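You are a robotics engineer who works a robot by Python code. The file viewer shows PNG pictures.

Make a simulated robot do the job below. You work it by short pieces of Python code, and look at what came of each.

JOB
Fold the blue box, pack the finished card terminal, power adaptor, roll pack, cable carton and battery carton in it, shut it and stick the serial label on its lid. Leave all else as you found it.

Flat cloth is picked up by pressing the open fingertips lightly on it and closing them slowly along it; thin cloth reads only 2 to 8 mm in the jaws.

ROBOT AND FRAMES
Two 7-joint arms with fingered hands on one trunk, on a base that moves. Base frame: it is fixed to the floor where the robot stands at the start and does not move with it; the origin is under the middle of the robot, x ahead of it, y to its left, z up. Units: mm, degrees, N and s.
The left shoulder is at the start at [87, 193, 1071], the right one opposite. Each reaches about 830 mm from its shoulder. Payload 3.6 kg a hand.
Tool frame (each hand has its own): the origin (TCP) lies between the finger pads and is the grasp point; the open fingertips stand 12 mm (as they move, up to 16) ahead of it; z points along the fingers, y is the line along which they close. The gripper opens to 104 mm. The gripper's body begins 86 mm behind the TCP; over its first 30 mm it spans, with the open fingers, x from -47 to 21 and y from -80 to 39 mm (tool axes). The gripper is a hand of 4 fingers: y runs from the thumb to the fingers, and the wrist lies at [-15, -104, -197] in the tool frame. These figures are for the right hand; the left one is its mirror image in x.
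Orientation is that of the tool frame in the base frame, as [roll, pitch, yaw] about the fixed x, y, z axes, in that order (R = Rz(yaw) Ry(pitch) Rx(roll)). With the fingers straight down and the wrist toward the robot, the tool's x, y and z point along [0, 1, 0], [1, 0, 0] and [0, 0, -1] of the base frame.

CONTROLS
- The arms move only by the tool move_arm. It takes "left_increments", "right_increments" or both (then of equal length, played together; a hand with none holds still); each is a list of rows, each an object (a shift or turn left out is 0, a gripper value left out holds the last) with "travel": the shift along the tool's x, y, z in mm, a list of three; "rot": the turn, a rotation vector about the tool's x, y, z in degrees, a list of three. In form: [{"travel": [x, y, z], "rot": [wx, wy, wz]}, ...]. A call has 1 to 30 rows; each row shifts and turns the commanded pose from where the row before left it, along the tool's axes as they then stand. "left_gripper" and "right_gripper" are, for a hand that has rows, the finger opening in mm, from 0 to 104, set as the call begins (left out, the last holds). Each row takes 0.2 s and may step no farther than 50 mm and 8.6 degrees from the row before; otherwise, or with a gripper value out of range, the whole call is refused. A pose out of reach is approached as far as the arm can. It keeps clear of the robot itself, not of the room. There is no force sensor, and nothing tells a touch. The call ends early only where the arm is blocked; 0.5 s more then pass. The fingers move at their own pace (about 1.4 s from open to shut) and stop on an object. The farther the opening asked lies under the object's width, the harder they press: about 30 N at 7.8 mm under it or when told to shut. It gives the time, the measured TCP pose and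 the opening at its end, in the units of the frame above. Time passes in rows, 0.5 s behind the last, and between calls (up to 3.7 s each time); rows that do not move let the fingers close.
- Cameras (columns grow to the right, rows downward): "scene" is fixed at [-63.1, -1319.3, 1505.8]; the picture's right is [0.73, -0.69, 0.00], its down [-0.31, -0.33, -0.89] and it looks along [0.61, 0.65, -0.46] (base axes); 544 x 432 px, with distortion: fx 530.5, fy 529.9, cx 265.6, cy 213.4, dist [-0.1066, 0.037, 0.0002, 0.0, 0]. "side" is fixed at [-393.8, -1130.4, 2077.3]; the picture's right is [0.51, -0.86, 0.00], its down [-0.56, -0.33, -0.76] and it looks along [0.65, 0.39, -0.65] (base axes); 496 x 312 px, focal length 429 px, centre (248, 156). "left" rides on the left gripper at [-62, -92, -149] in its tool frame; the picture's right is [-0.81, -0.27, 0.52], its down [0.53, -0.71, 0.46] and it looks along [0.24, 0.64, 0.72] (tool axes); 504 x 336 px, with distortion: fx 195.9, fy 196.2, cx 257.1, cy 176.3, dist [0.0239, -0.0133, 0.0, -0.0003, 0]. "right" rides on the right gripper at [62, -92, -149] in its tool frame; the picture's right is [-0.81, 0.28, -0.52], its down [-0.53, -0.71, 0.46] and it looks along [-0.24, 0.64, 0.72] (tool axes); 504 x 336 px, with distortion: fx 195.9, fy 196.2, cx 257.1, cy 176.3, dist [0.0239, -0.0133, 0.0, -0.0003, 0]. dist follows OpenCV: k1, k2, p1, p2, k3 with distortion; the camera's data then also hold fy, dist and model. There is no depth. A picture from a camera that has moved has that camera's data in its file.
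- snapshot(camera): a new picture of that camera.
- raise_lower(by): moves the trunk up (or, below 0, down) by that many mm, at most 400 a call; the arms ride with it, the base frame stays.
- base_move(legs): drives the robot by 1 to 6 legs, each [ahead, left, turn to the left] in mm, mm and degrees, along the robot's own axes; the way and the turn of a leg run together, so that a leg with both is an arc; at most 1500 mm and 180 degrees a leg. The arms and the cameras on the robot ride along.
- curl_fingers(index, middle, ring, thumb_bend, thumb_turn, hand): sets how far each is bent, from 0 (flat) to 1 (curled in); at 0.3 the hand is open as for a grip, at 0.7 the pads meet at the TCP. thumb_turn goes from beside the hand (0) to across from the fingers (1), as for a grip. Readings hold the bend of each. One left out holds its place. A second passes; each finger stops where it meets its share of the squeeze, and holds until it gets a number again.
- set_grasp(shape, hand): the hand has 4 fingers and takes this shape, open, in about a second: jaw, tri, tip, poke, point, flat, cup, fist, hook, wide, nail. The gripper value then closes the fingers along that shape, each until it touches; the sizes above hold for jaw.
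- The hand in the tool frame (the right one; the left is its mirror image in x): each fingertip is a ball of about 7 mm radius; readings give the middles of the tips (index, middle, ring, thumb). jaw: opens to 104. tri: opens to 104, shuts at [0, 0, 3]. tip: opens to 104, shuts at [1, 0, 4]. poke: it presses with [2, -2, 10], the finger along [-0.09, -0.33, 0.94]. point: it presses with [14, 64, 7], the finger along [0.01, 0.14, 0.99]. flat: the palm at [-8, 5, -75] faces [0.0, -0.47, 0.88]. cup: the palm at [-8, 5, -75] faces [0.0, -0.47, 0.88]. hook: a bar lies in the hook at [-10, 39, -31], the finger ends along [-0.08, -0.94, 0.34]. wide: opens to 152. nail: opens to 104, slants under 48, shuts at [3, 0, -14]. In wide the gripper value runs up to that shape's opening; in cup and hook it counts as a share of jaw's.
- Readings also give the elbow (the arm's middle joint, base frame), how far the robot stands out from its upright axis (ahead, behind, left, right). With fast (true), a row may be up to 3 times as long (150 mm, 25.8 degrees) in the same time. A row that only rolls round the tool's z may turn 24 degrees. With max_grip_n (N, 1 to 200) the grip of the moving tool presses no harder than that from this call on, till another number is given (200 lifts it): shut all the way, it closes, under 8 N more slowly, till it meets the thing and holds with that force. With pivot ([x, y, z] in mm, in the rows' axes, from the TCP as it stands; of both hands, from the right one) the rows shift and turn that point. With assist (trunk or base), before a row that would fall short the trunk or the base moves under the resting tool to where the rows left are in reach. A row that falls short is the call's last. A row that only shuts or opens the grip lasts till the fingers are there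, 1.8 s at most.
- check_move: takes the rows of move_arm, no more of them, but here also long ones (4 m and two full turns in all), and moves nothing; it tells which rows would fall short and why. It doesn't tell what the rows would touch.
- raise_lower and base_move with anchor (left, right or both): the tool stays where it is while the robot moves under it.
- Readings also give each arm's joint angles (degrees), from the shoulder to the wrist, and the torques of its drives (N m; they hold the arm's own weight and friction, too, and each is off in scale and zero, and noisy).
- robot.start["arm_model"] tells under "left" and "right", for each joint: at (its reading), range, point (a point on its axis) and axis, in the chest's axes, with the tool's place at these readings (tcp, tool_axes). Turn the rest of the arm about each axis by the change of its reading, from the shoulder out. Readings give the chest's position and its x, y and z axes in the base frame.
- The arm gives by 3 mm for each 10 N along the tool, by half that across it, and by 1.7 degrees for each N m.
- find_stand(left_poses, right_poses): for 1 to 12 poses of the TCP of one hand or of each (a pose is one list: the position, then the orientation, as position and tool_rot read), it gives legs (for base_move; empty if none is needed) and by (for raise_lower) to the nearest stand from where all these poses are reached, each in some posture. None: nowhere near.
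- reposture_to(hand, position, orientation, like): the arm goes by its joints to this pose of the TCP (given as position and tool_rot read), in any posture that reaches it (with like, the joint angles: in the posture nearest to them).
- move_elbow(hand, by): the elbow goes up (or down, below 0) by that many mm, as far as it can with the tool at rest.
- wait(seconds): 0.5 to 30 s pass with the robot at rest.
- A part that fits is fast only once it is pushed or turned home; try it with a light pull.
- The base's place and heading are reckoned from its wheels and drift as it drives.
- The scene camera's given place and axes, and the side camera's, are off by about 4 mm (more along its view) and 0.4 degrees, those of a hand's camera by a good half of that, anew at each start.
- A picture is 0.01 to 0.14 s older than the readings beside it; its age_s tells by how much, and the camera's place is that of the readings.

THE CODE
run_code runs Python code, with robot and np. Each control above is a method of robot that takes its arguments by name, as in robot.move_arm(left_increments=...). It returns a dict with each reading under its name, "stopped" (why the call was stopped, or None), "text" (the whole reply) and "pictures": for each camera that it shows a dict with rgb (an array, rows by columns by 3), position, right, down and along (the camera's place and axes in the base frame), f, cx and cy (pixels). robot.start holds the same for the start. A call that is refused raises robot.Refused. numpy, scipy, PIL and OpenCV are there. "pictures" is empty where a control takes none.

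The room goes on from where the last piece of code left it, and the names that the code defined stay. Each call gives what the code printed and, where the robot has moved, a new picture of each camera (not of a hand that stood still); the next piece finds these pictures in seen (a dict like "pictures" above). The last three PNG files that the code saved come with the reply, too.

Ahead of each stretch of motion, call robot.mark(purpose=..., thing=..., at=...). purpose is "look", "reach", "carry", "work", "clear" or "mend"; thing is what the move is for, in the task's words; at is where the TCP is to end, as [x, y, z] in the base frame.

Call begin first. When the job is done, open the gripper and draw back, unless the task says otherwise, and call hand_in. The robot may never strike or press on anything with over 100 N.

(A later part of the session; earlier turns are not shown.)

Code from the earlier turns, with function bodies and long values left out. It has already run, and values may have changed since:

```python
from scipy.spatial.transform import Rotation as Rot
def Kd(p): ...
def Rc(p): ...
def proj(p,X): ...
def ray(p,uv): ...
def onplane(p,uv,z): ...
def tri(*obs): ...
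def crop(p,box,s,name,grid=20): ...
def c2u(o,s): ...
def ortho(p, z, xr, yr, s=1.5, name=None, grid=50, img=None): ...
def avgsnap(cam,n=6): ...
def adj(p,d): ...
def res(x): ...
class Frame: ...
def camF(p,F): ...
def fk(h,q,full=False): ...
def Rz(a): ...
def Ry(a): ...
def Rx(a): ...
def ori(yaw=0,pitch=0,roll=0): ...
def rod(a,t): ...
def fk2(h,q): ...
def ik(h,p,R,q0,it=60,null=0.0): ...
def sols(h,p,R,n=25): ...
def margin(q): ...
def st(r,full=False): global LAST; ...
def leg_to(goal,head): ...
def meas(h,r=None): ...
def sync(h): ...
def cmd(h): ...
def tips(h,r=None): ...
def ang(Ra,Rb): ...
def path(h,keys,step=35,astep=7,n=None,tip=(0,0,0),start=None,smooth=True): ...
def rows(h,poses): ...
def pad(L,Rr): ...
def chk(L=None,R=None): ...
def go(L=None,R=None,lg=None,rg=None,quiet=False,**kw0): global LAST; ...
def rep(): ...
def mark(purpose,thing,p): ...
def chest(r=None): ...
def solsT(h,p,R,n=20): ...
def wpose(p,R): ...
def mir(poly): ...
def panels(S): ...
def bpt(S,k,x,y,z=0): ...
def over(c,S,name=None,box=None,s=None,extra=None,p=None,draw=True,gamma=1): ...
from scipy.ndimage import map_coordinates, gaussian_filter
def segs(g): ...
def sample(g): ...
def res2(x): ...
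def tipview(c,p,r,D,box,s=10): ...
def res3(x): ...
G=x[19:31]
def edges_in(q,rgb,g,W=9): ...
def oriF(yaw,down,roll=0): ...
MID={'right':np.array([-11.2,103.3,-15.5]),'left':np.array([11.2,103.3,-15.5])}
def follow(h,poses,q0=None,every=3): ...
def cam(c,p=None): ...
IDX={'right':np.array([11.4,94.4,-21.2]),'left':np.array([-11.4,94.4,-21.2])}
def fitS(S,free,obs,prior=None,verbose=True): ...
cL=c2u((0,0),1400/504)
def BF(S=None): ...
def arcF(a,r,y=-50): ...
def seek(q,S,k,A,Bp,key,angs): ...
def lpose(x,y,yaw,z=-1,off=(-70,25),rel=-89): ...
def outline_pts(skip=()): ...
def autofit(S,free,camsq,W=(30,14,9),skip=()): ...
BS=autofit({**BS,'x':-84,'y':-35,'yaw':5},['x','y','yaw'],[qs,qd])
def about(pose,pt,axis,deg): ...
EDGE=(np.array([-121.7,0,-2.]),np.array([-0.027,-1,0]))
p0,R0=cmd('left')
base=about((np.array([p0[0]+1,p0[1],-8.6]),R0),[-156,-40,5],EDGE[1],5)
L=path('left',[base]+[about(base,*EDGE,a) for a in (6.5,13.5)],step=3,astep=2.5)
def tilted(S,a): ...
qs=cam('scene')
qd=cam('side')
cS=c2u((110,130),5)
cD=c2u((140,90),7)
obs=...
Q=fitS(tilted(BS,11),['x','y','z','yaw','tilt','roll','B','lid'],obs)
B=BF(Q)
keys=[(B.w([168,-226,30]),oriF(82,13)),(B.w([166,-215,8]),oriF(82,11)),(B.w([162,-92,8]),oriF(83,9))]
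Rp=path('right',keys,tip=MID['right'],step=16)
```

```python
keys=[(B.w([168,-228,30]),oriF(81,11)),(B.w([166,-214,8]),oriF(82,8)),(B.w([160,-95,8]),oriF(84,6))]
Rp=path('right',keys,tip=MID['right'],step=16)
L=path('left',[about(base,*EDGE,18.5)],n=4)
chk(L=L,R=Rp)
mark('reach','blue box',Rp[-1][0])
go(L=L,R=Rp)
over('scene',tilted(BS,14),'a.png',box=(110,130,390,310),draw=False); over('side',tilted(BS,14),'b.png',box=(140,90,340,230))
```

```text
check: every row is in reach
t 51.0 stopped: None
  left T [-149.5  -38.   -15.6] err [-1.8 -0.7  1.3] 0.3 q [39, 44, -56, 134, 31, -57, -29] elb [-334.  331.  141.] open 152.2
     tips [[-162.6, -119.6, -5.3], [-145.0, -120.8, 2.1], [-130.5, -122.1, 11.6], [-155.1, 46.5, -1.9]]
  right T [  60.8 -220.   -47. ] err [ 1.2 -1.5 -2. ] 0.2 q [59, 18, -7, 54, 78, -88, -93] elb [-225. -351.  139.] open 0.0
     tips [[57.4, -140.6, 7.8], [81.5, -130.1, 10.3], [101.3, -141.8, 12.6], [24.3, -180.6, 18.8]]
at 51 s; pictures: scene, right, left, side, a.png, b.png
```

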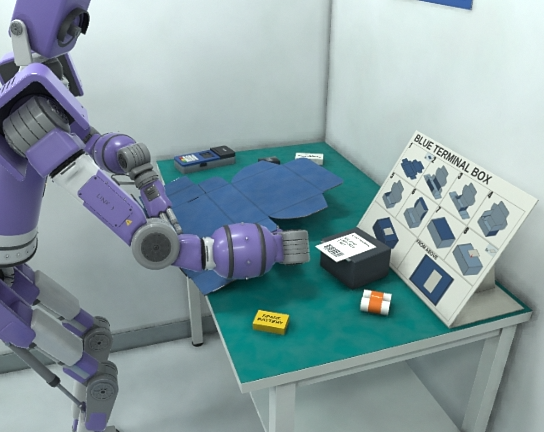

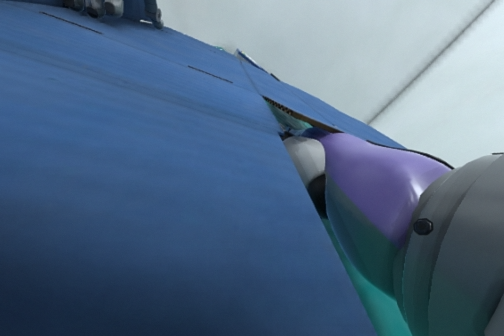

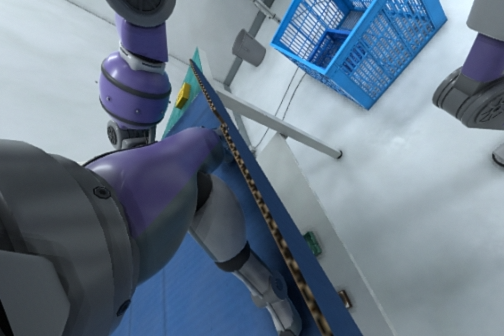

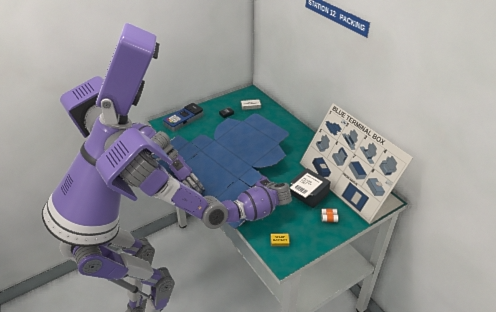

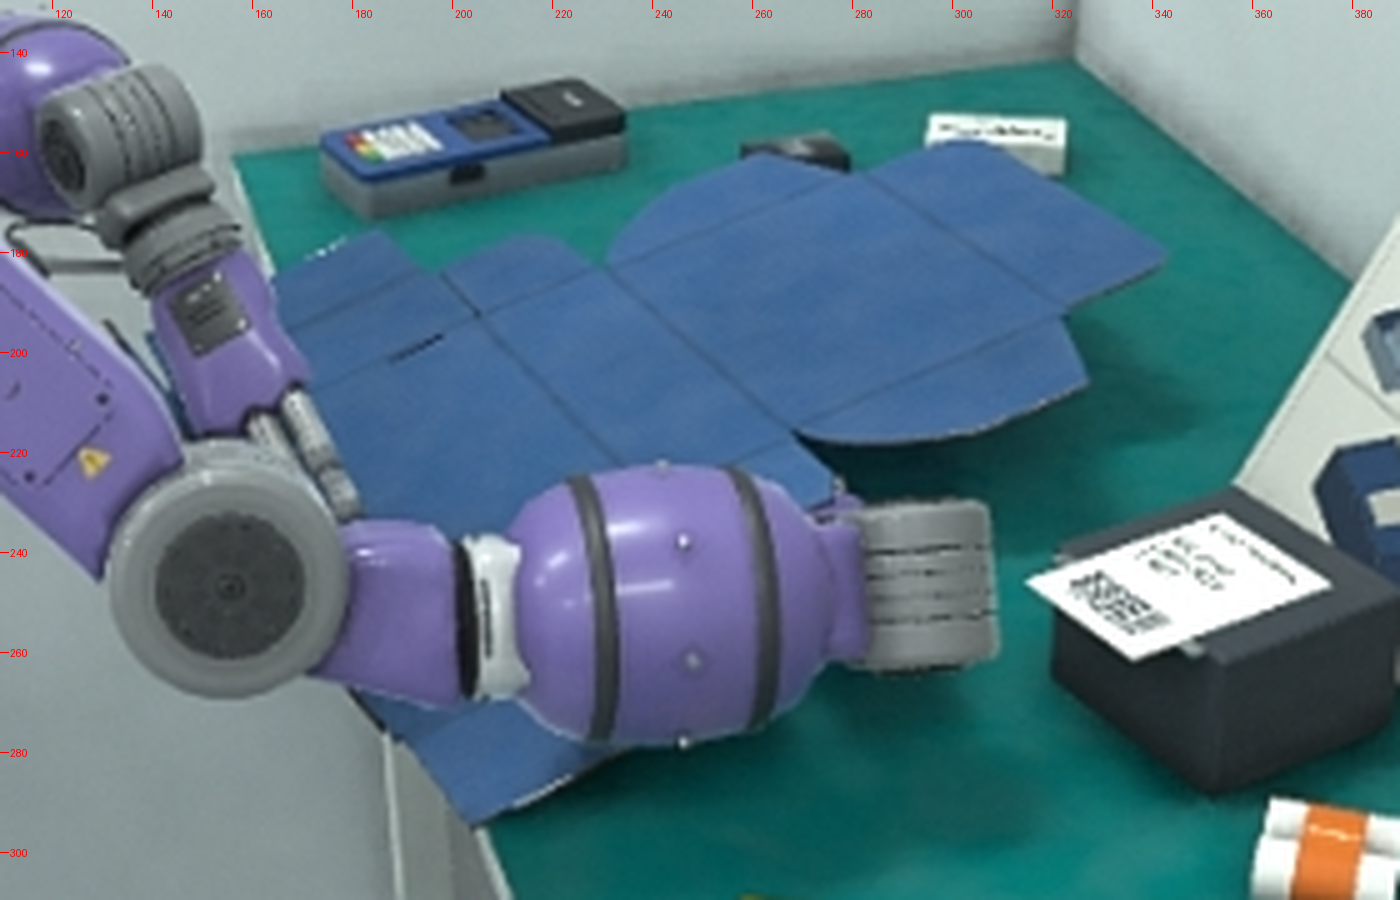

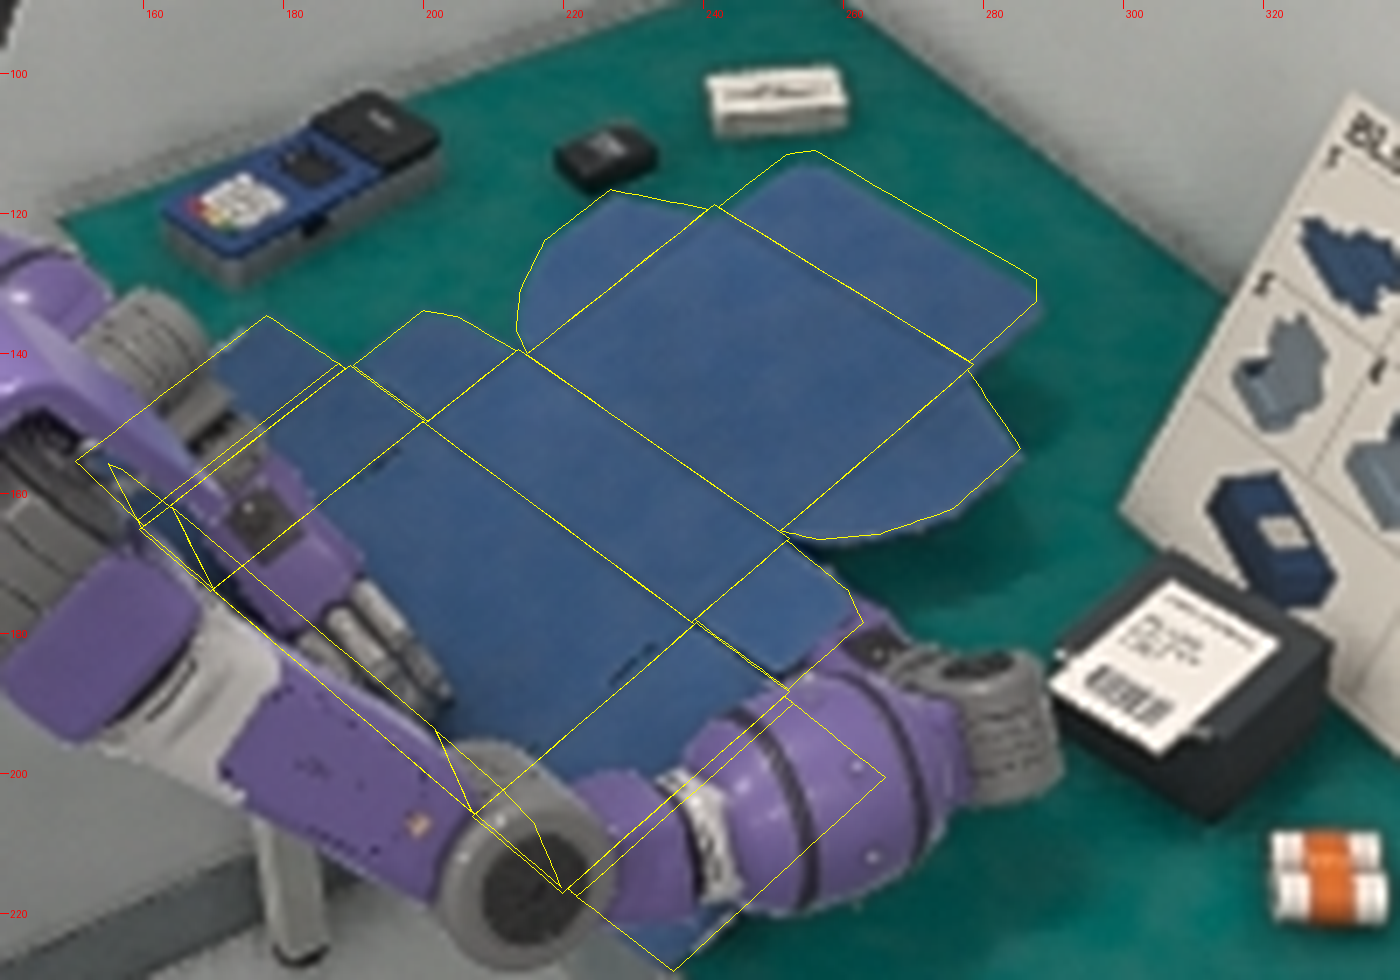

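```python
WF={'left':np.array([8,82.5,-13.]),'right':np.array([-8,82.5,-13.])}
pR,RR_=cmd('right')
Rp=path('right',[(pR+B.R@[20,0,0],RR_)],n=4)
hov=(B.w([18,-62,45]),ori(B.th-25,-2))
L=path('left',[about(base,*EDGE,9),(base[0]+[14,0,14],ori(-88,0)),(np.array([-118,-45,82.]),ori(-75,0)),(B.w([18,-62,100])-ori(B.th-28,-2)@WF['left'],ori(B.th-28,-2)),(hov[0]-hov[1]@WF['left'],hov[1])],step=22)
chk(L=L,R=Rp); follow('left',L,every=4)
for p,R in L[::2]: print(B.l(p+R@[0,-83,-14]),B.l(p+R@WF['left']))
```

```text
check: every row is in reach
    0 [-150.  -37.  -15.] [43, 43, -56, 132, 40, -60, -29] [-320.  327.  147.] 
    4 [-130.  -38.   30.] [55, 40, -51, 126, 62, -72, -19] [-267.  312.  162.] 
    8 [-120.  -50.   84.] [61, 37, -51, 134, 53, -79, 7] [-242.  300.  171.] 
    12 [-136.  -77.   89.] [61, 28, -59, 140, 30, -95, 39] [-229.  254.  150.] 
    16 [-145.  -94.   83.] [64, 19, -69, 139, 16, -111, 62] [-214.  204.  141.] 
    18 [-146.  -97.   35.] [60, 22, -75, 134, 9, -103, 65] [-232.  218.  131.] 
[-50.1 108.2  -1.6] [-63.9 -56.9   0.7]
[-42.  107.1  11.8] [-50.8 -58.4  11.9]
[-35.7 104.7  43.9] [-30.2 -60.9  42.9]
[-35.4  98.4  89.8] [-11.  -65.5  88.8]
[-51.6  88.4  98.8] [  2.2 -68.3  96.9]
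[-76.8  69.9 102.2] [ 10.  -71.1  99. ]
[-102.4   46.4  104.7] [ 13.3 -72.1 100. ]
[-123.3   22.1  106.2] [ 15.5 -68.1 100.2]
[-132.9    6.   100.3] [ 17.8 -62.4  93.5]
[-135.3    0.6   51.8] [ 18. -62.  45.]
at 51 s; pictures: scene, side
```

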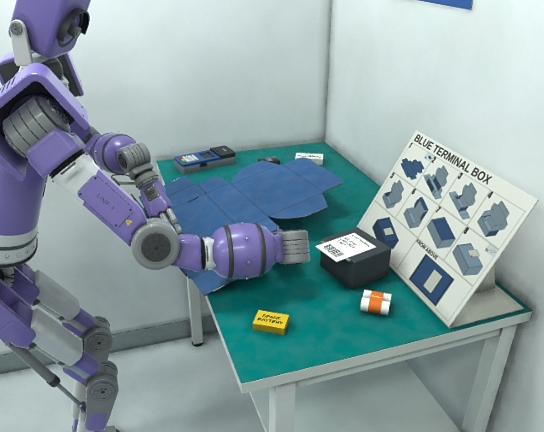

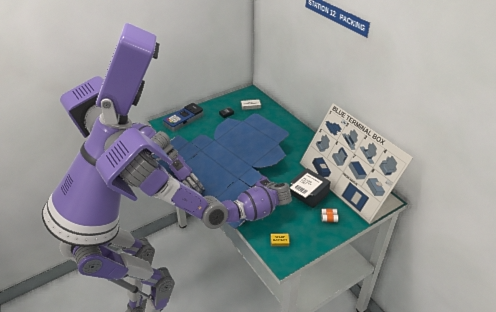

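```python
hov=(B.w([16,-60,40]),ori(B.th-28,-1))
L=path('left',[about(base,*EDGE,9),(base[0]+[14,0,14],ori(-88,0)),(np.array([-118,-45,80.]),ori(-75,0)),(B.w([16,-60,98])-ori(B.th-32,0)@WF['left'],ori(B.th-32,0)),(hov[0]-hov[1]@WF['left'],hov[1])],step=22)
mark('reach','blue box',L[-1][0])
go(L=L,R=Rp)
over('left',tilted(BS,10),'a.png'); over('side',tilted(BS,10),'b.png',box=(140,90,340,230))
```

```text
t 55.0 stopped: None
  left T [-146.9  -90.2   29.2] err [0.2 0.7 0.7] 0.4 q [47, 20, -64, 135, 2, -101, 49] elb [-285.  213.  101.] open 152.1
     tips [[-72.8, -124.5, 40.8], [-65.1, -109.8, 40.9], [-57.8, -93.7, 44.1], [-225.4, -60.4, 46.7]]
  right T [  81.4 -219.1  -46.6] err [ 1.9 -3.1 -1.6] 0.2 q [65, 17, -8, 44, 77, -88, -97] elb [-202. -342.  162.] open 0.0
     tips [[78.2, -139.7, 6.0], [102.1, -129.2, 10.7], [121.9, -141.0, 13.0], [44.9, -179.7, 19.2]]
at 55 s; pictures: scene, right, left, side, a.png, b.png
```

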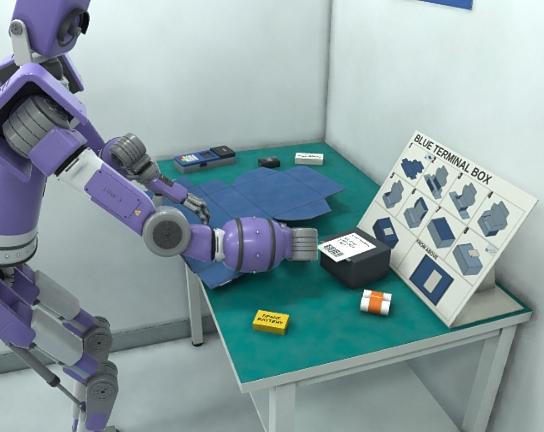

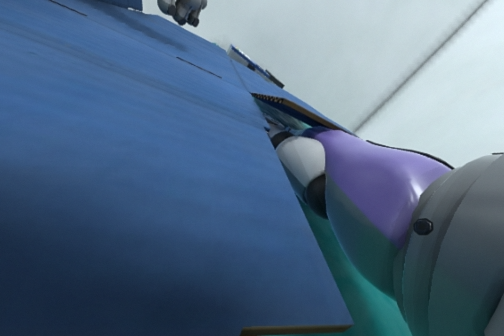

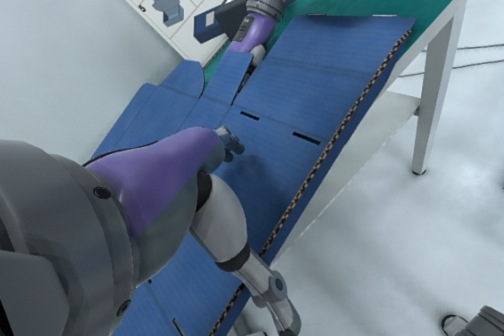

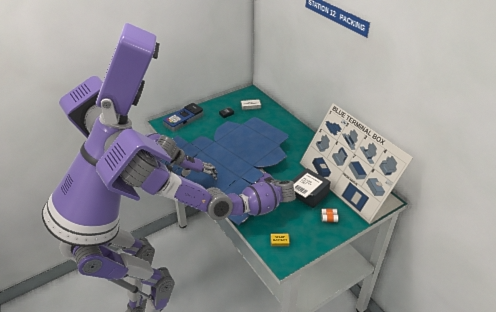

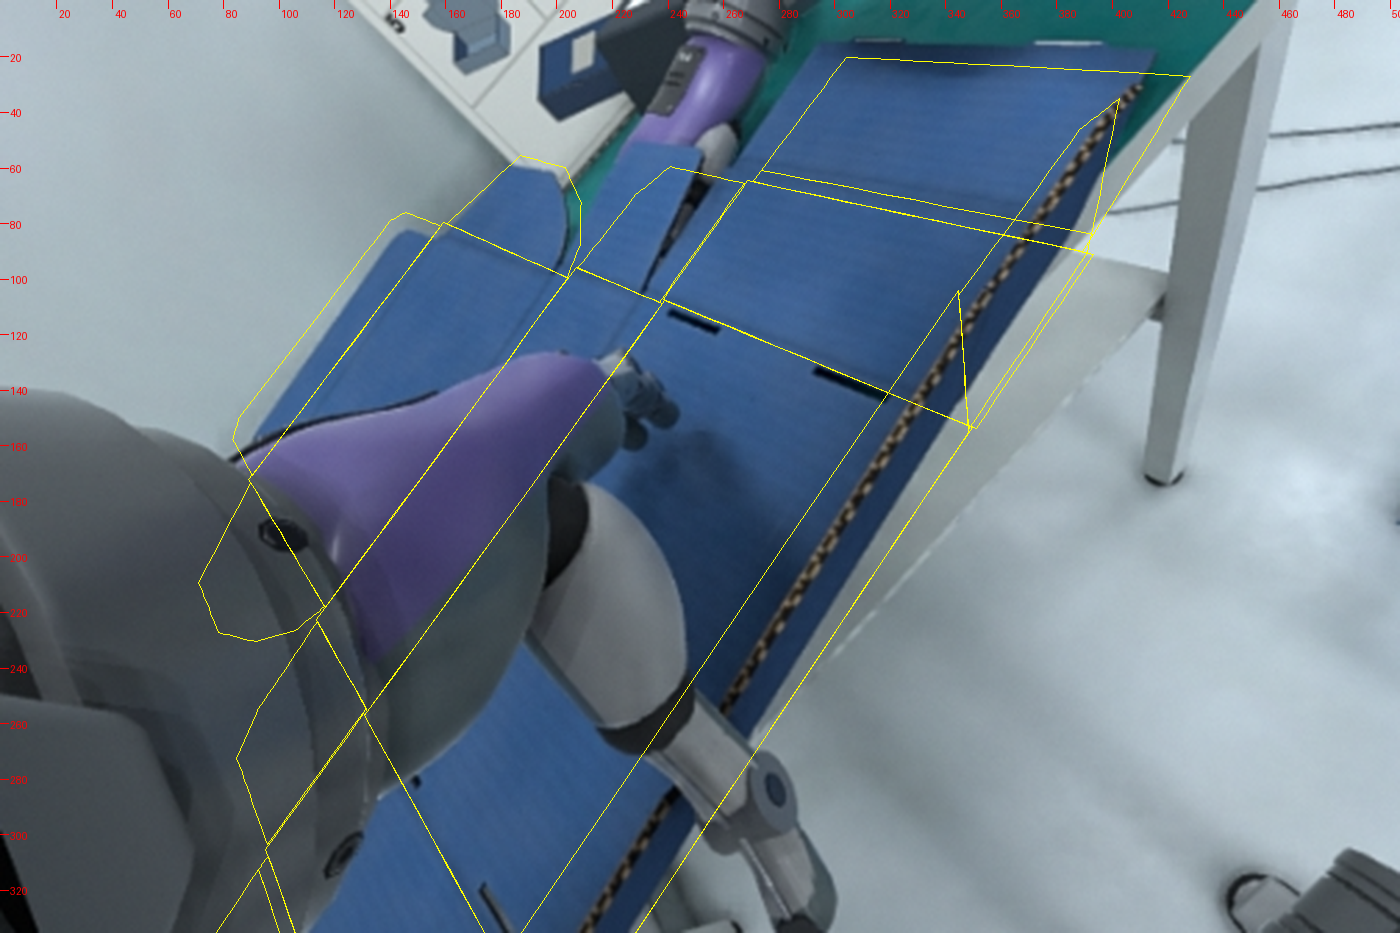

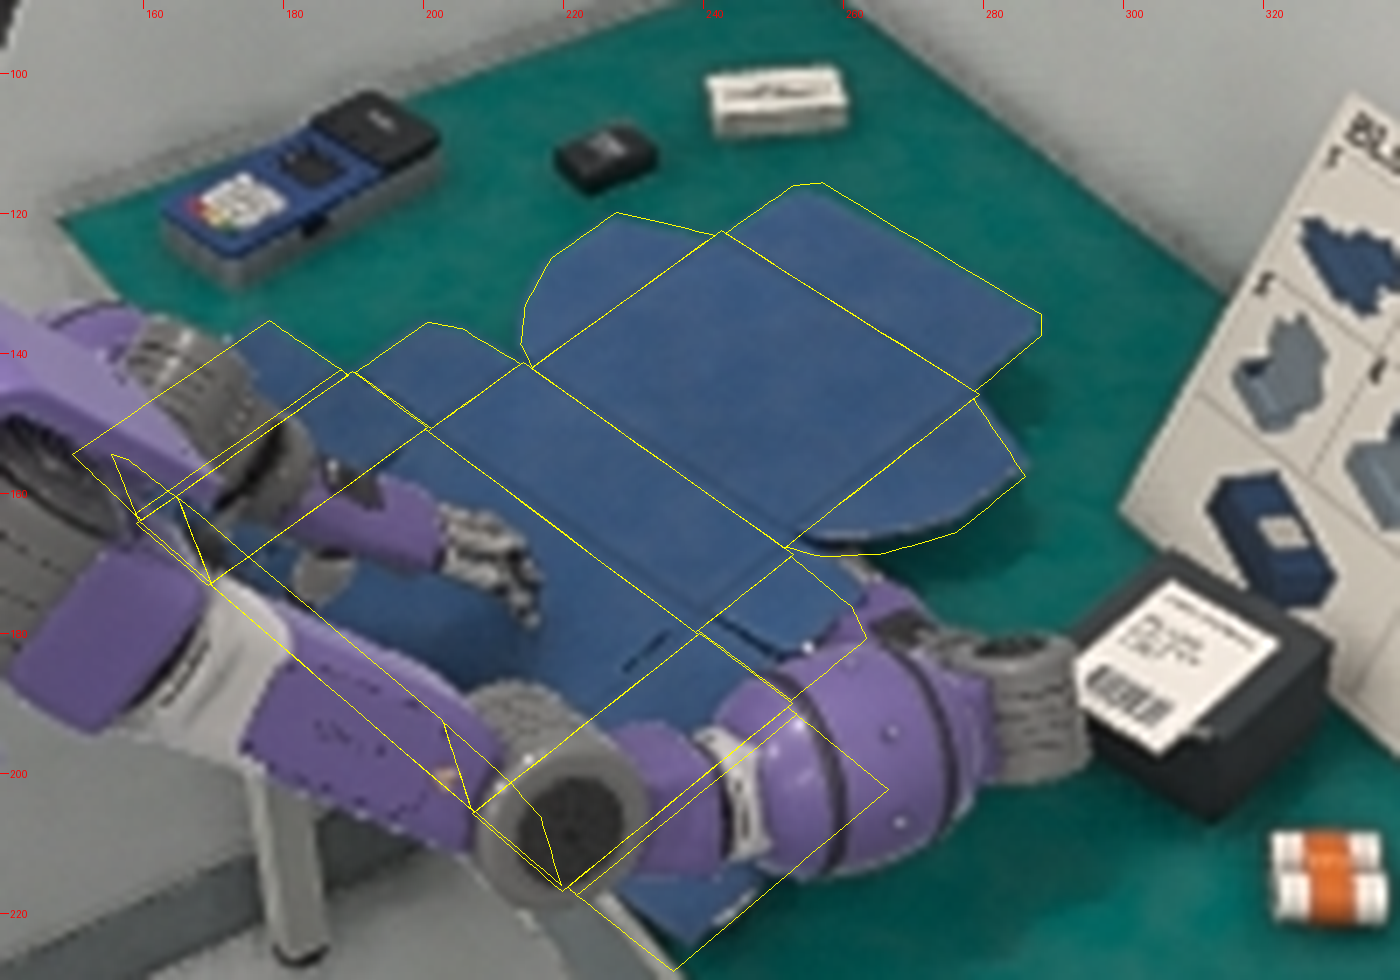

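```python
ql=cam('left'); qd=cam('side')
obs=[(ql,'base',(45.8,-126.8),cL(693,321)),(ql,'IR',(81,-300.4),cL(818,43)),(ql,'IR',(-81,-300.4),cL(1155,50)),(ql,'base',(29,-126.8),cL(717,330)),(ql,'base',(-29,-126.8),cL(815,372)),(ql,'base',(-29,126.8),cL(484,886)),(ql,'eBR',(89,-131),cL(644,292)),(ql,'eBR',(89,-212),cL(702,148)),
(ql,'F',((-167,-100),(-167,100)),cL(900,428)),(ql,'F',((-167,-100),(-167,100)),cL(620,878)),
(qd,'IL',(81,300.4),cD(270,322)),(qd,'dR',(303,-193.5),cD(1026,460)),(qd,'dL',(303,193.5),cD(620,215)),(qd,'lid',(335.5,-120),cD(976,387)),(qd,'IR',(-81,-300.4),cD(686,943))]
Q=fitS(tilted(BS,10),['x','y','z','yaw','tilt','roll','B','lid','eBR','F'],obs)
```

```text
{'yaw': 8.5, 'F': 78.9, 'x': -82.4, 'y': -52.9, 'z': 8.4, 'tilt': 10.3, 'roll': -3.1, 'B': -8.2, 'lid': 8.9, 'eBR': 12.4} res [-0.1, 0.3, 0.2, -0.2, 0.3, 0.1, -0.0, 0.5, -0.0, -0.7, -0.1, -0.1, -1.1, 0.5, 0.2, -0.1, 0.3, -0.3, -0.1, 0.5, 0.6, 0.3, -0.8, 0.5, 0.4, -0.8, 1.3, 0.8]
at 55 s; pictures: none, as the robot has not moved
```

```python
BS.update(x=-81.5,y=-53,yaw=8.5,F=79); B=BF()
pR,RR_=cmd('right')
Rp=path('right',[(pR+[0,0,24],RR_)],n=3)
mark('work','blue box',B.w([40,-200,80]))
go(R=Rp,quiet=True)
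r=robot.curl_fingers(thumb_turn=0.3,hand='right'); LAST=r; print(r['right_fingertips'],r['right_bend']); print(B.l(tips('right')))
def arcB(a,r,y=-103): a=np.radians(a); return B.w([87.5+r*np.cos(a)+9.5*np.sin(a),y,r*np.sin(a)-9.5*np.cos(a)])
Rp=path('right',[(arcB(45,68),oriF(85,11,-32))],tip=IDX['right'],n=7)
L=path('left',[(B.w([12,-60,-3]),ori(B.th-29,-1))],tip=WF['left'],n=6)
go(L=L,R=Rp); print(LAST['left_fingertips']); print(B.l(tips('right')))
over('left',{**BS,'B':45},'a.png'); over('side',{**BS,'B':45},'b.png',box=(140,70,340,230))
```

```text
[[10.5, 93.1, -20.5], [-11.1, 106.4, -19.1], [-32.0, 98.3, -24.9], [39.8, 54.1, -41.6]] [0.01, 0.0, 0.0, 0.32, 0.07]
[[ 145.9 -108.4   30.7]
 [ 170.  -101.3   34.3]
 [ 187.9 -115.9   36.6]
 [ 106.6 -143.8   35.7]]
STOPPED stopped in row 7 (left hand): the arm was blocked; the commanded pose is now the measured one
t 58.6 stopped: stopped in row 7 (left hand): the arm was blocked; the commanded pose is now the measured one
  left T [-145.4  -93.    14.2] err [-4.3 -3.9 28.7] 3.1 q [44, 22, -66, 134, -4, -95, 50] elb [-302.  221.   90.] open 150.4
     tips [[-71.7, -126.4, 30.7], [-65.3, -111.5, 28.6], [-58.8, -97.4, 33.2], [-223.1, -62.2, 27.6]]
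  right T [ 104.1 -219.3   -2.2] err [ -6.2  -0.9 -11.1] 9.4 q [58, 19, -7, 66, 76, -83, -104] elb [-232. -356.  138.] open 37.6
     tips [[77.0, -136.7, 38.4], [96.1, -123.9, 49.2], [116.4, -134.9, 59.3], [47.2, -180.8, 33.6]]
[[-5.5, 81.2, -13.6], [10.7, 81.9, -11.4], [26.2, 83.3, -16.0], [1.6, -83.1, -16.5]]
[[ 144.4 -106.2   38.4]
 [ 165.2  -96.4   49.2]
 [ 183.7 -110.3   59.3]
 [ 108.3 -145.5   33.6]]
at 59 s; pictures: scene, right, left, side, a.png, b.png
```

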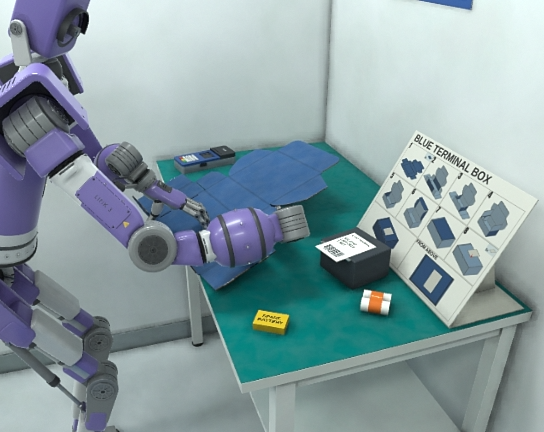

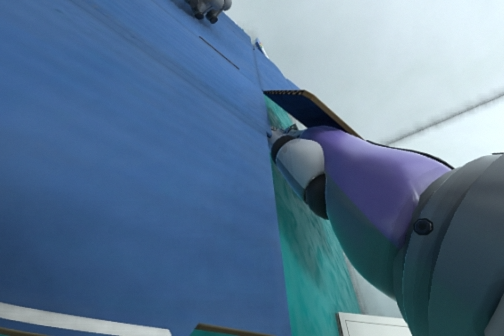

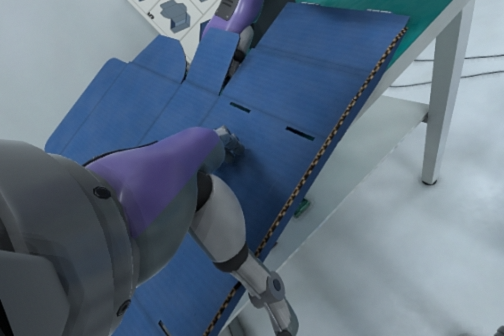

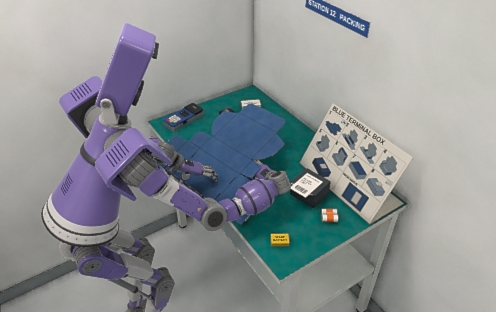

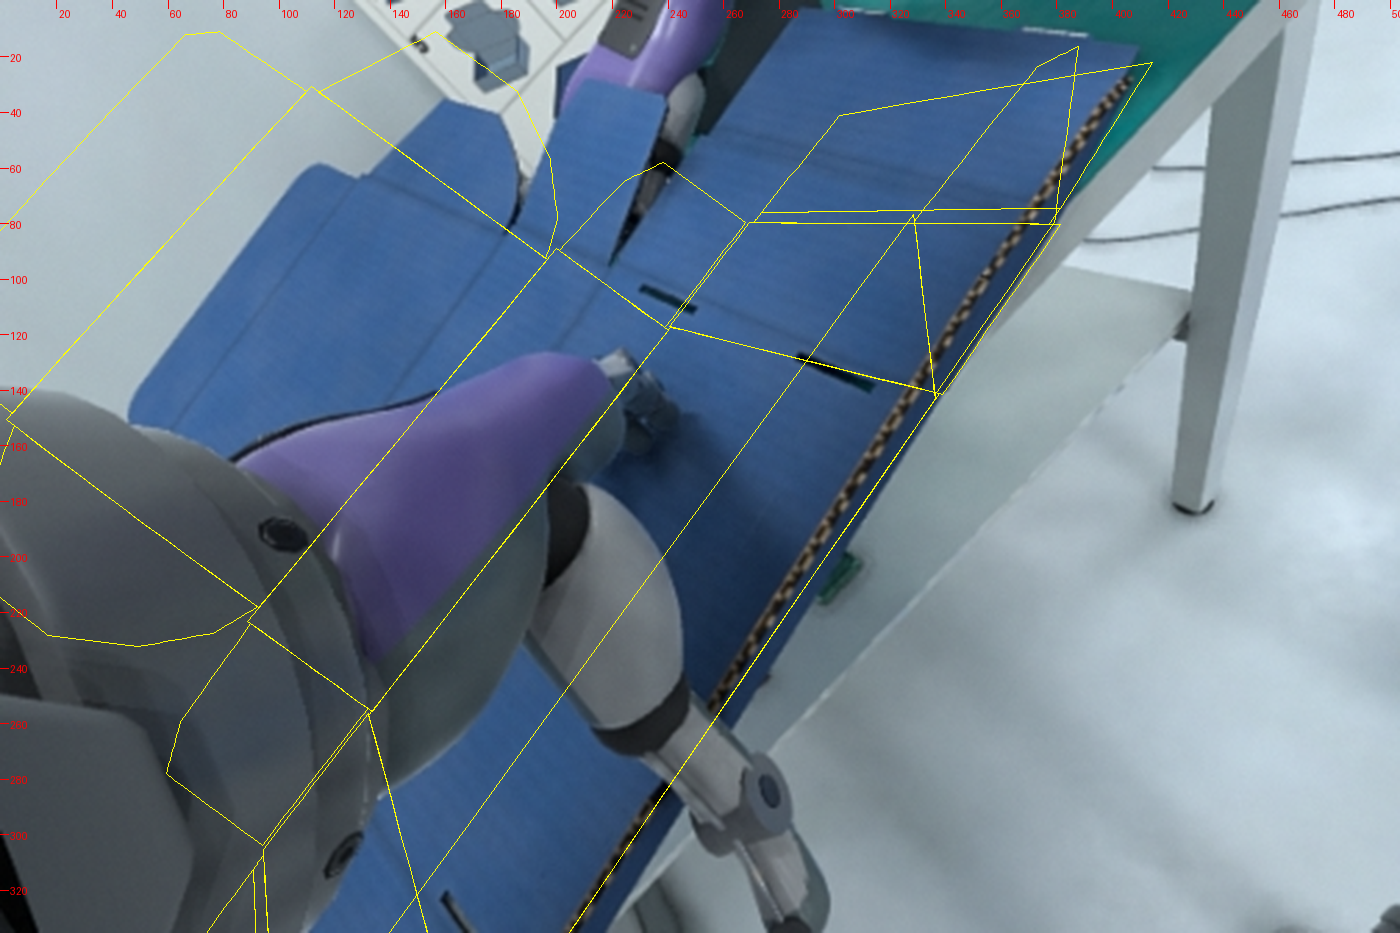

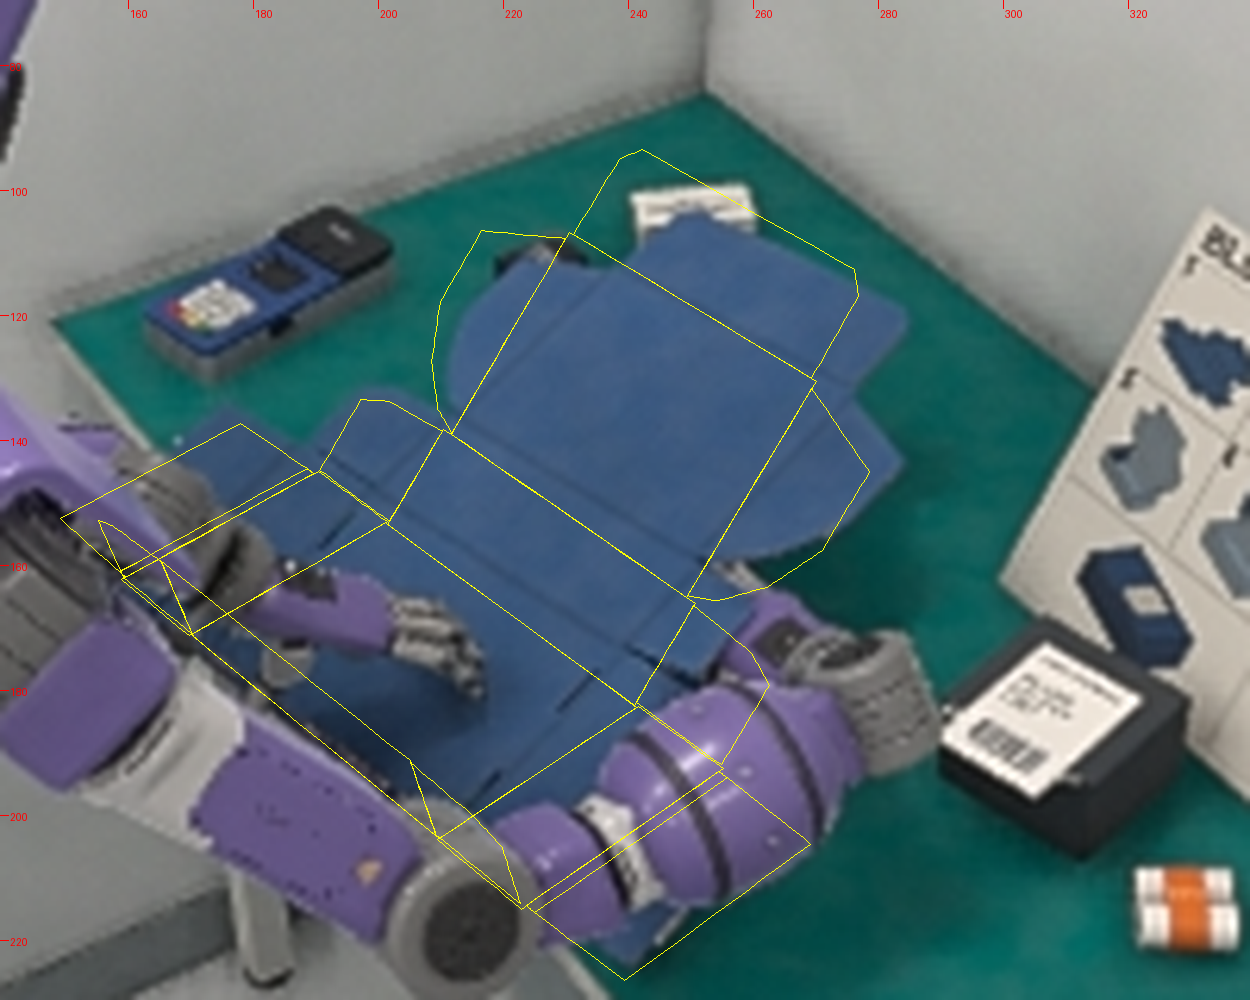

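```python
print(LAST['text'][:1500])
sync('left'); sync('right')
ql=cam('left'); qd=cam('side'); qr=cam('right'); cD=c2u((140,70),6.25)
obs=[(ql,'base',(62.5,-126.8),cL(641,289)),(ql,'IR',(-81,-300.4),cL(1137,46)),(ql,'IR',(-45.8,-302),cL(1055,32)),(ql,'base',(29,-126.8),cL(695,310)),(ql,'base',(-29,-126.8),cL(798,357)),(ql,'base',(-62.5,-126.8),cL(872,388)),(ql,'base',(-29,126.8),cL(444,893)),(ql,'eBR',(89,-131),cL(611,264)),(ql,'eBR',(89,-212),cL(668,96)),(ql,'lid',(167,-122),cL(508,229)),(ql,'SR',(88,-214),cL(705,135)),
(ql,'F',((-167,-100),(-167,100)),cL(900,413)),(ql,'F',((-167,-100),(-167,100)),cL(600,880)),(ql,'lid',(335.5,-120),cL(362,175)),
(qd,'IL',(81,300.4),cD(226,404)),(qd,'dR',(303,-193.5),cD(905,461)),(qd,'lid',(335.5,-120),cD(855,392)),(qd,'IR',(-81,-300.4),cD(630,963))]
Q=fitS({**tilted(BS,18),'B':3},['x','y','z','yaw','tilt','roll','B','lid','eBR','F','SR','pR'],obs)
X=panels(Q); p,R=meas('right')
for nm,v in (('cam',[62,-92,-149]),('thumbtip',LAST['right_fingertips'][3]),('thumbbase',[25,-35,-100]),('wrist',[-15,-104,-197])):
    w=p+R@np.array(v,float); Rk,tk=X['IR']; print(nm,w,'in side panel frame',Rk.T@(w-tk))
over('right',Q,'a.png'); over('scene',Q,'b.png',box=(110,130,390,310))
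```

```text
clock: 58.6
left_position: [582.2, -308.6, 837.8]
left_tool_rot: [177.9, 0.0, 45.7]
left_opening: 150.4
left_shape: wide
left_bend: [0.14, 0.16, 0.13, 0.0, 1.0]
left_fingertips: [[-5.5, 81.2, -13.6], [10.7, 81.9, -11.4], [26.2, 83.3, -16.0], [1.6, -83.1, -16.5]]
left_joint angles: [43.8, 21.5, -65.8, 134.0, -4.1, -95.2, 49.8]
left_joint torques: [3.94, -0.68, 3.11, 1.44, 0.2, 0.08, -0.17]
left_elbow: [565.7, 42.2, 913.9]
right_position: [759.5, -524.8, 821.4]
right_tool_rot: [162.0, 22.4, 155.5]
right_opening: 37.6
right_shape: fingers
right_bend: [0.01, 0.0, 0.0, 0.32, 0.06]
right_fingertips: [[10.5, 93.1, -20.5], [-11.1, 106.4, -19.1], [-33.9, 96.6, -23.9], [39.4, 52.9, -40.7]]
right_joint angles: [57.7, 19.4, -6.6, 65.7, 76.3, -82.8, -103.7]
right_joint torques: [14.83, 3.37, 2.7, 7.89, 1.17, 0.04, -0.01]
right_elbow: [396.9, -514.4, 961.2]
left joints allow a turn about the tool's z of: [270.0, -50.0]
right joints allow a turn about the tool's z of: [110.0, -100.0]
trunk travel left (down, up): [-430.0, 107.0]
robot x, y, heading: [296.8, -146.5, -24.0]
stands out: [600.0, 260.0, 355.0, 393.0]
chest position: [334.3, -165.1, 1205.9]
chest axes: [[0.8227, -0.3702, -0.4315], [0.4102, 0.912, -0.0003], [0.3936, -0.1768, 0.9021]]
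stopped in row 7 (left hand): the arm was blocked; the commanded pose is now the measured one
{'yaw': 10.0, 'F': 82.9, 'x': -82.3, 'y': -53.5, 'z': 12.7, 'tilt': 19.9, 'roll': -3.5, 'B': 1.1, 'lid': -3.0, 'eBR': 21.6, 'SR': 0.6, 'pR': 1.1} res [0.9, -0.4, 1.4, 0.1, -0.9, -0.1, 0.0, 0.3, 0.3, -0.1, -0.8, -0.0, -0.0, -0.0, -0.1, 0.1, 0.9, -0.8, -1.1, 1.7, -1.4, 0.3, -0.3, 0.4, -0.3, -0.2, 0.3, -0.2, 0.3, 1.5, 0.4, 0.6, 0.3, 1.4]
cam [   2.  -351.6   78.9] in side panel frame [  51.9 -311.6   28.9]
thumbtip [  47.2 -180.8   33.6] in side panel frame [ 106.2 -145.9  -24. ]
thumbbase [  48.1 -282.8   66.2] in side panel frame [ 101.5 -249.3    3. ]
wrist [  56.8 -378.5  147. ] in side panel frame [ 121.5 -351.8   72.7]
at 59 s; pictures: a.png, b.png
```

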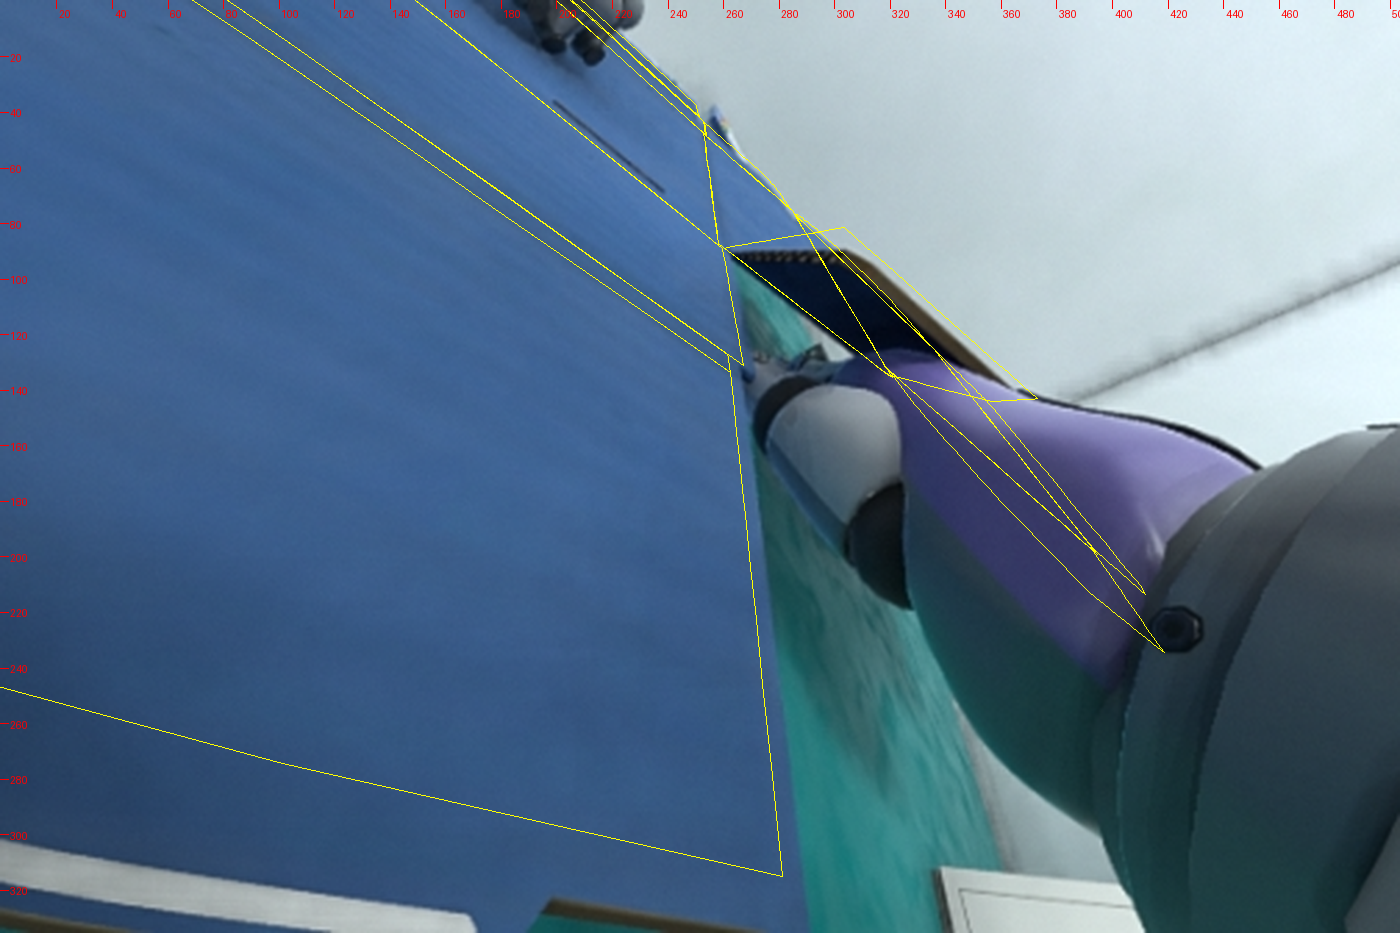

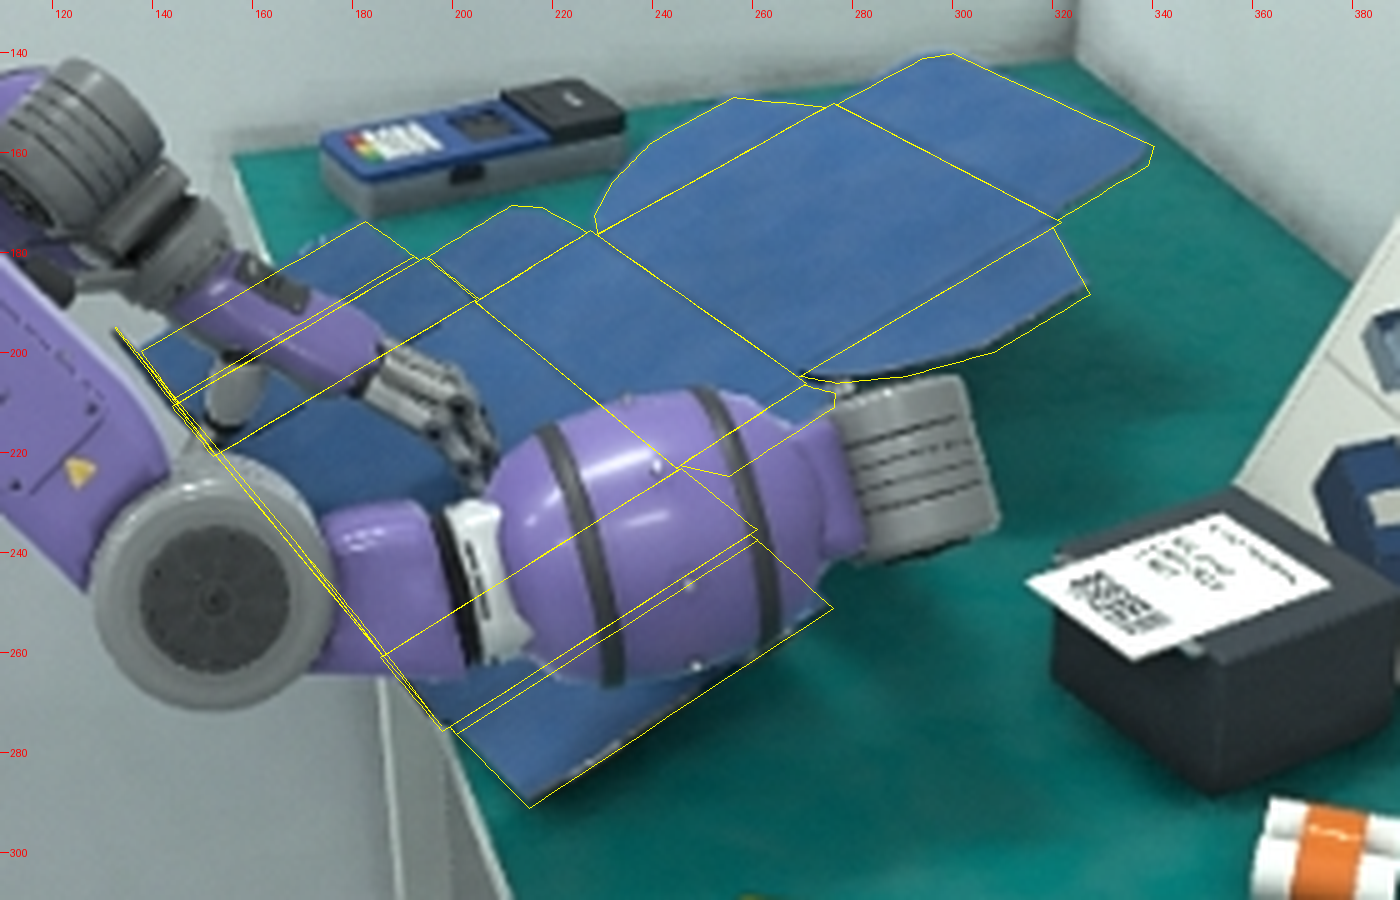

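```python
p,R=meas('left'); Rk,tk=X['F']
print('wall edge in left tool frame',[np.round(R.T@(Rk@[-167,y,0]+tk-p)).tolist() for y in (-20,0,20)])
ML=np.array([11.1,106.3,-19.1])
Rl=oriF(B.th-29,40,6)
L=path('left',[(p+[-12,4,25],R),(p+[-14,6,66],Rl)],step=18)
chk(L=L)
mark('mend','blue box',L[-1][0])
go(L=L,quiet=True)
r=robot.set_grasp(shape='flat',hand='left'); LAST=r; print(r['left_fingertips'])
rep(); print([(Rl@np.array(v))[2] for v in LAST['left_fingertips']])
over('left',Q,'a.png')
```

```text
wall edge in left tool frame [[-14.0, -47.0, -44.0], [3.0, -57.0, -43.0], [21.0, -67.0, -42.0]]
check: every row is in reach
[[-11.2, 95.5, -22.8], [10.7, 104.2, -17.2], [31.5, 95.3, -21.9], [-52.9, 48.3, -44.6]]
t 61.2 stopped: None
  left T [-156.4  -85.5   73.2] err [ 2.9  1.5 -7. ] 0.9 q [70, 17, -70, 134, 30, -115, 62] elb [-194.  195.  162.] open 96.0
     tips [[-71.8, -136.6, 73.0], [-55.9, -119.2, 67.3], [-54.4, -97.7, 75.5], [-127.5, -159.5, 101.6]]
  right T [ 104.  -219.4   -2.4] err [-0.1 -0.1 -0.2] 0.1 q [58, 19, -7, 66, 76, -83, -104] elb [-231. -360.  142.] open 37.6
     tips [[75.5, -135.9, 38.1], [96.1, -123.9, 48.8], [116.4, -135.0, 59.0], [47.1, -180.9, 33.4]]
[np.float64(1.2767493201867786), np.float64(-4.252491031634044), np.float64(3.8608638286942827), np.float64(29.08695111365793)]
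at 61 s; pictures: scene, left, side, a.png
```

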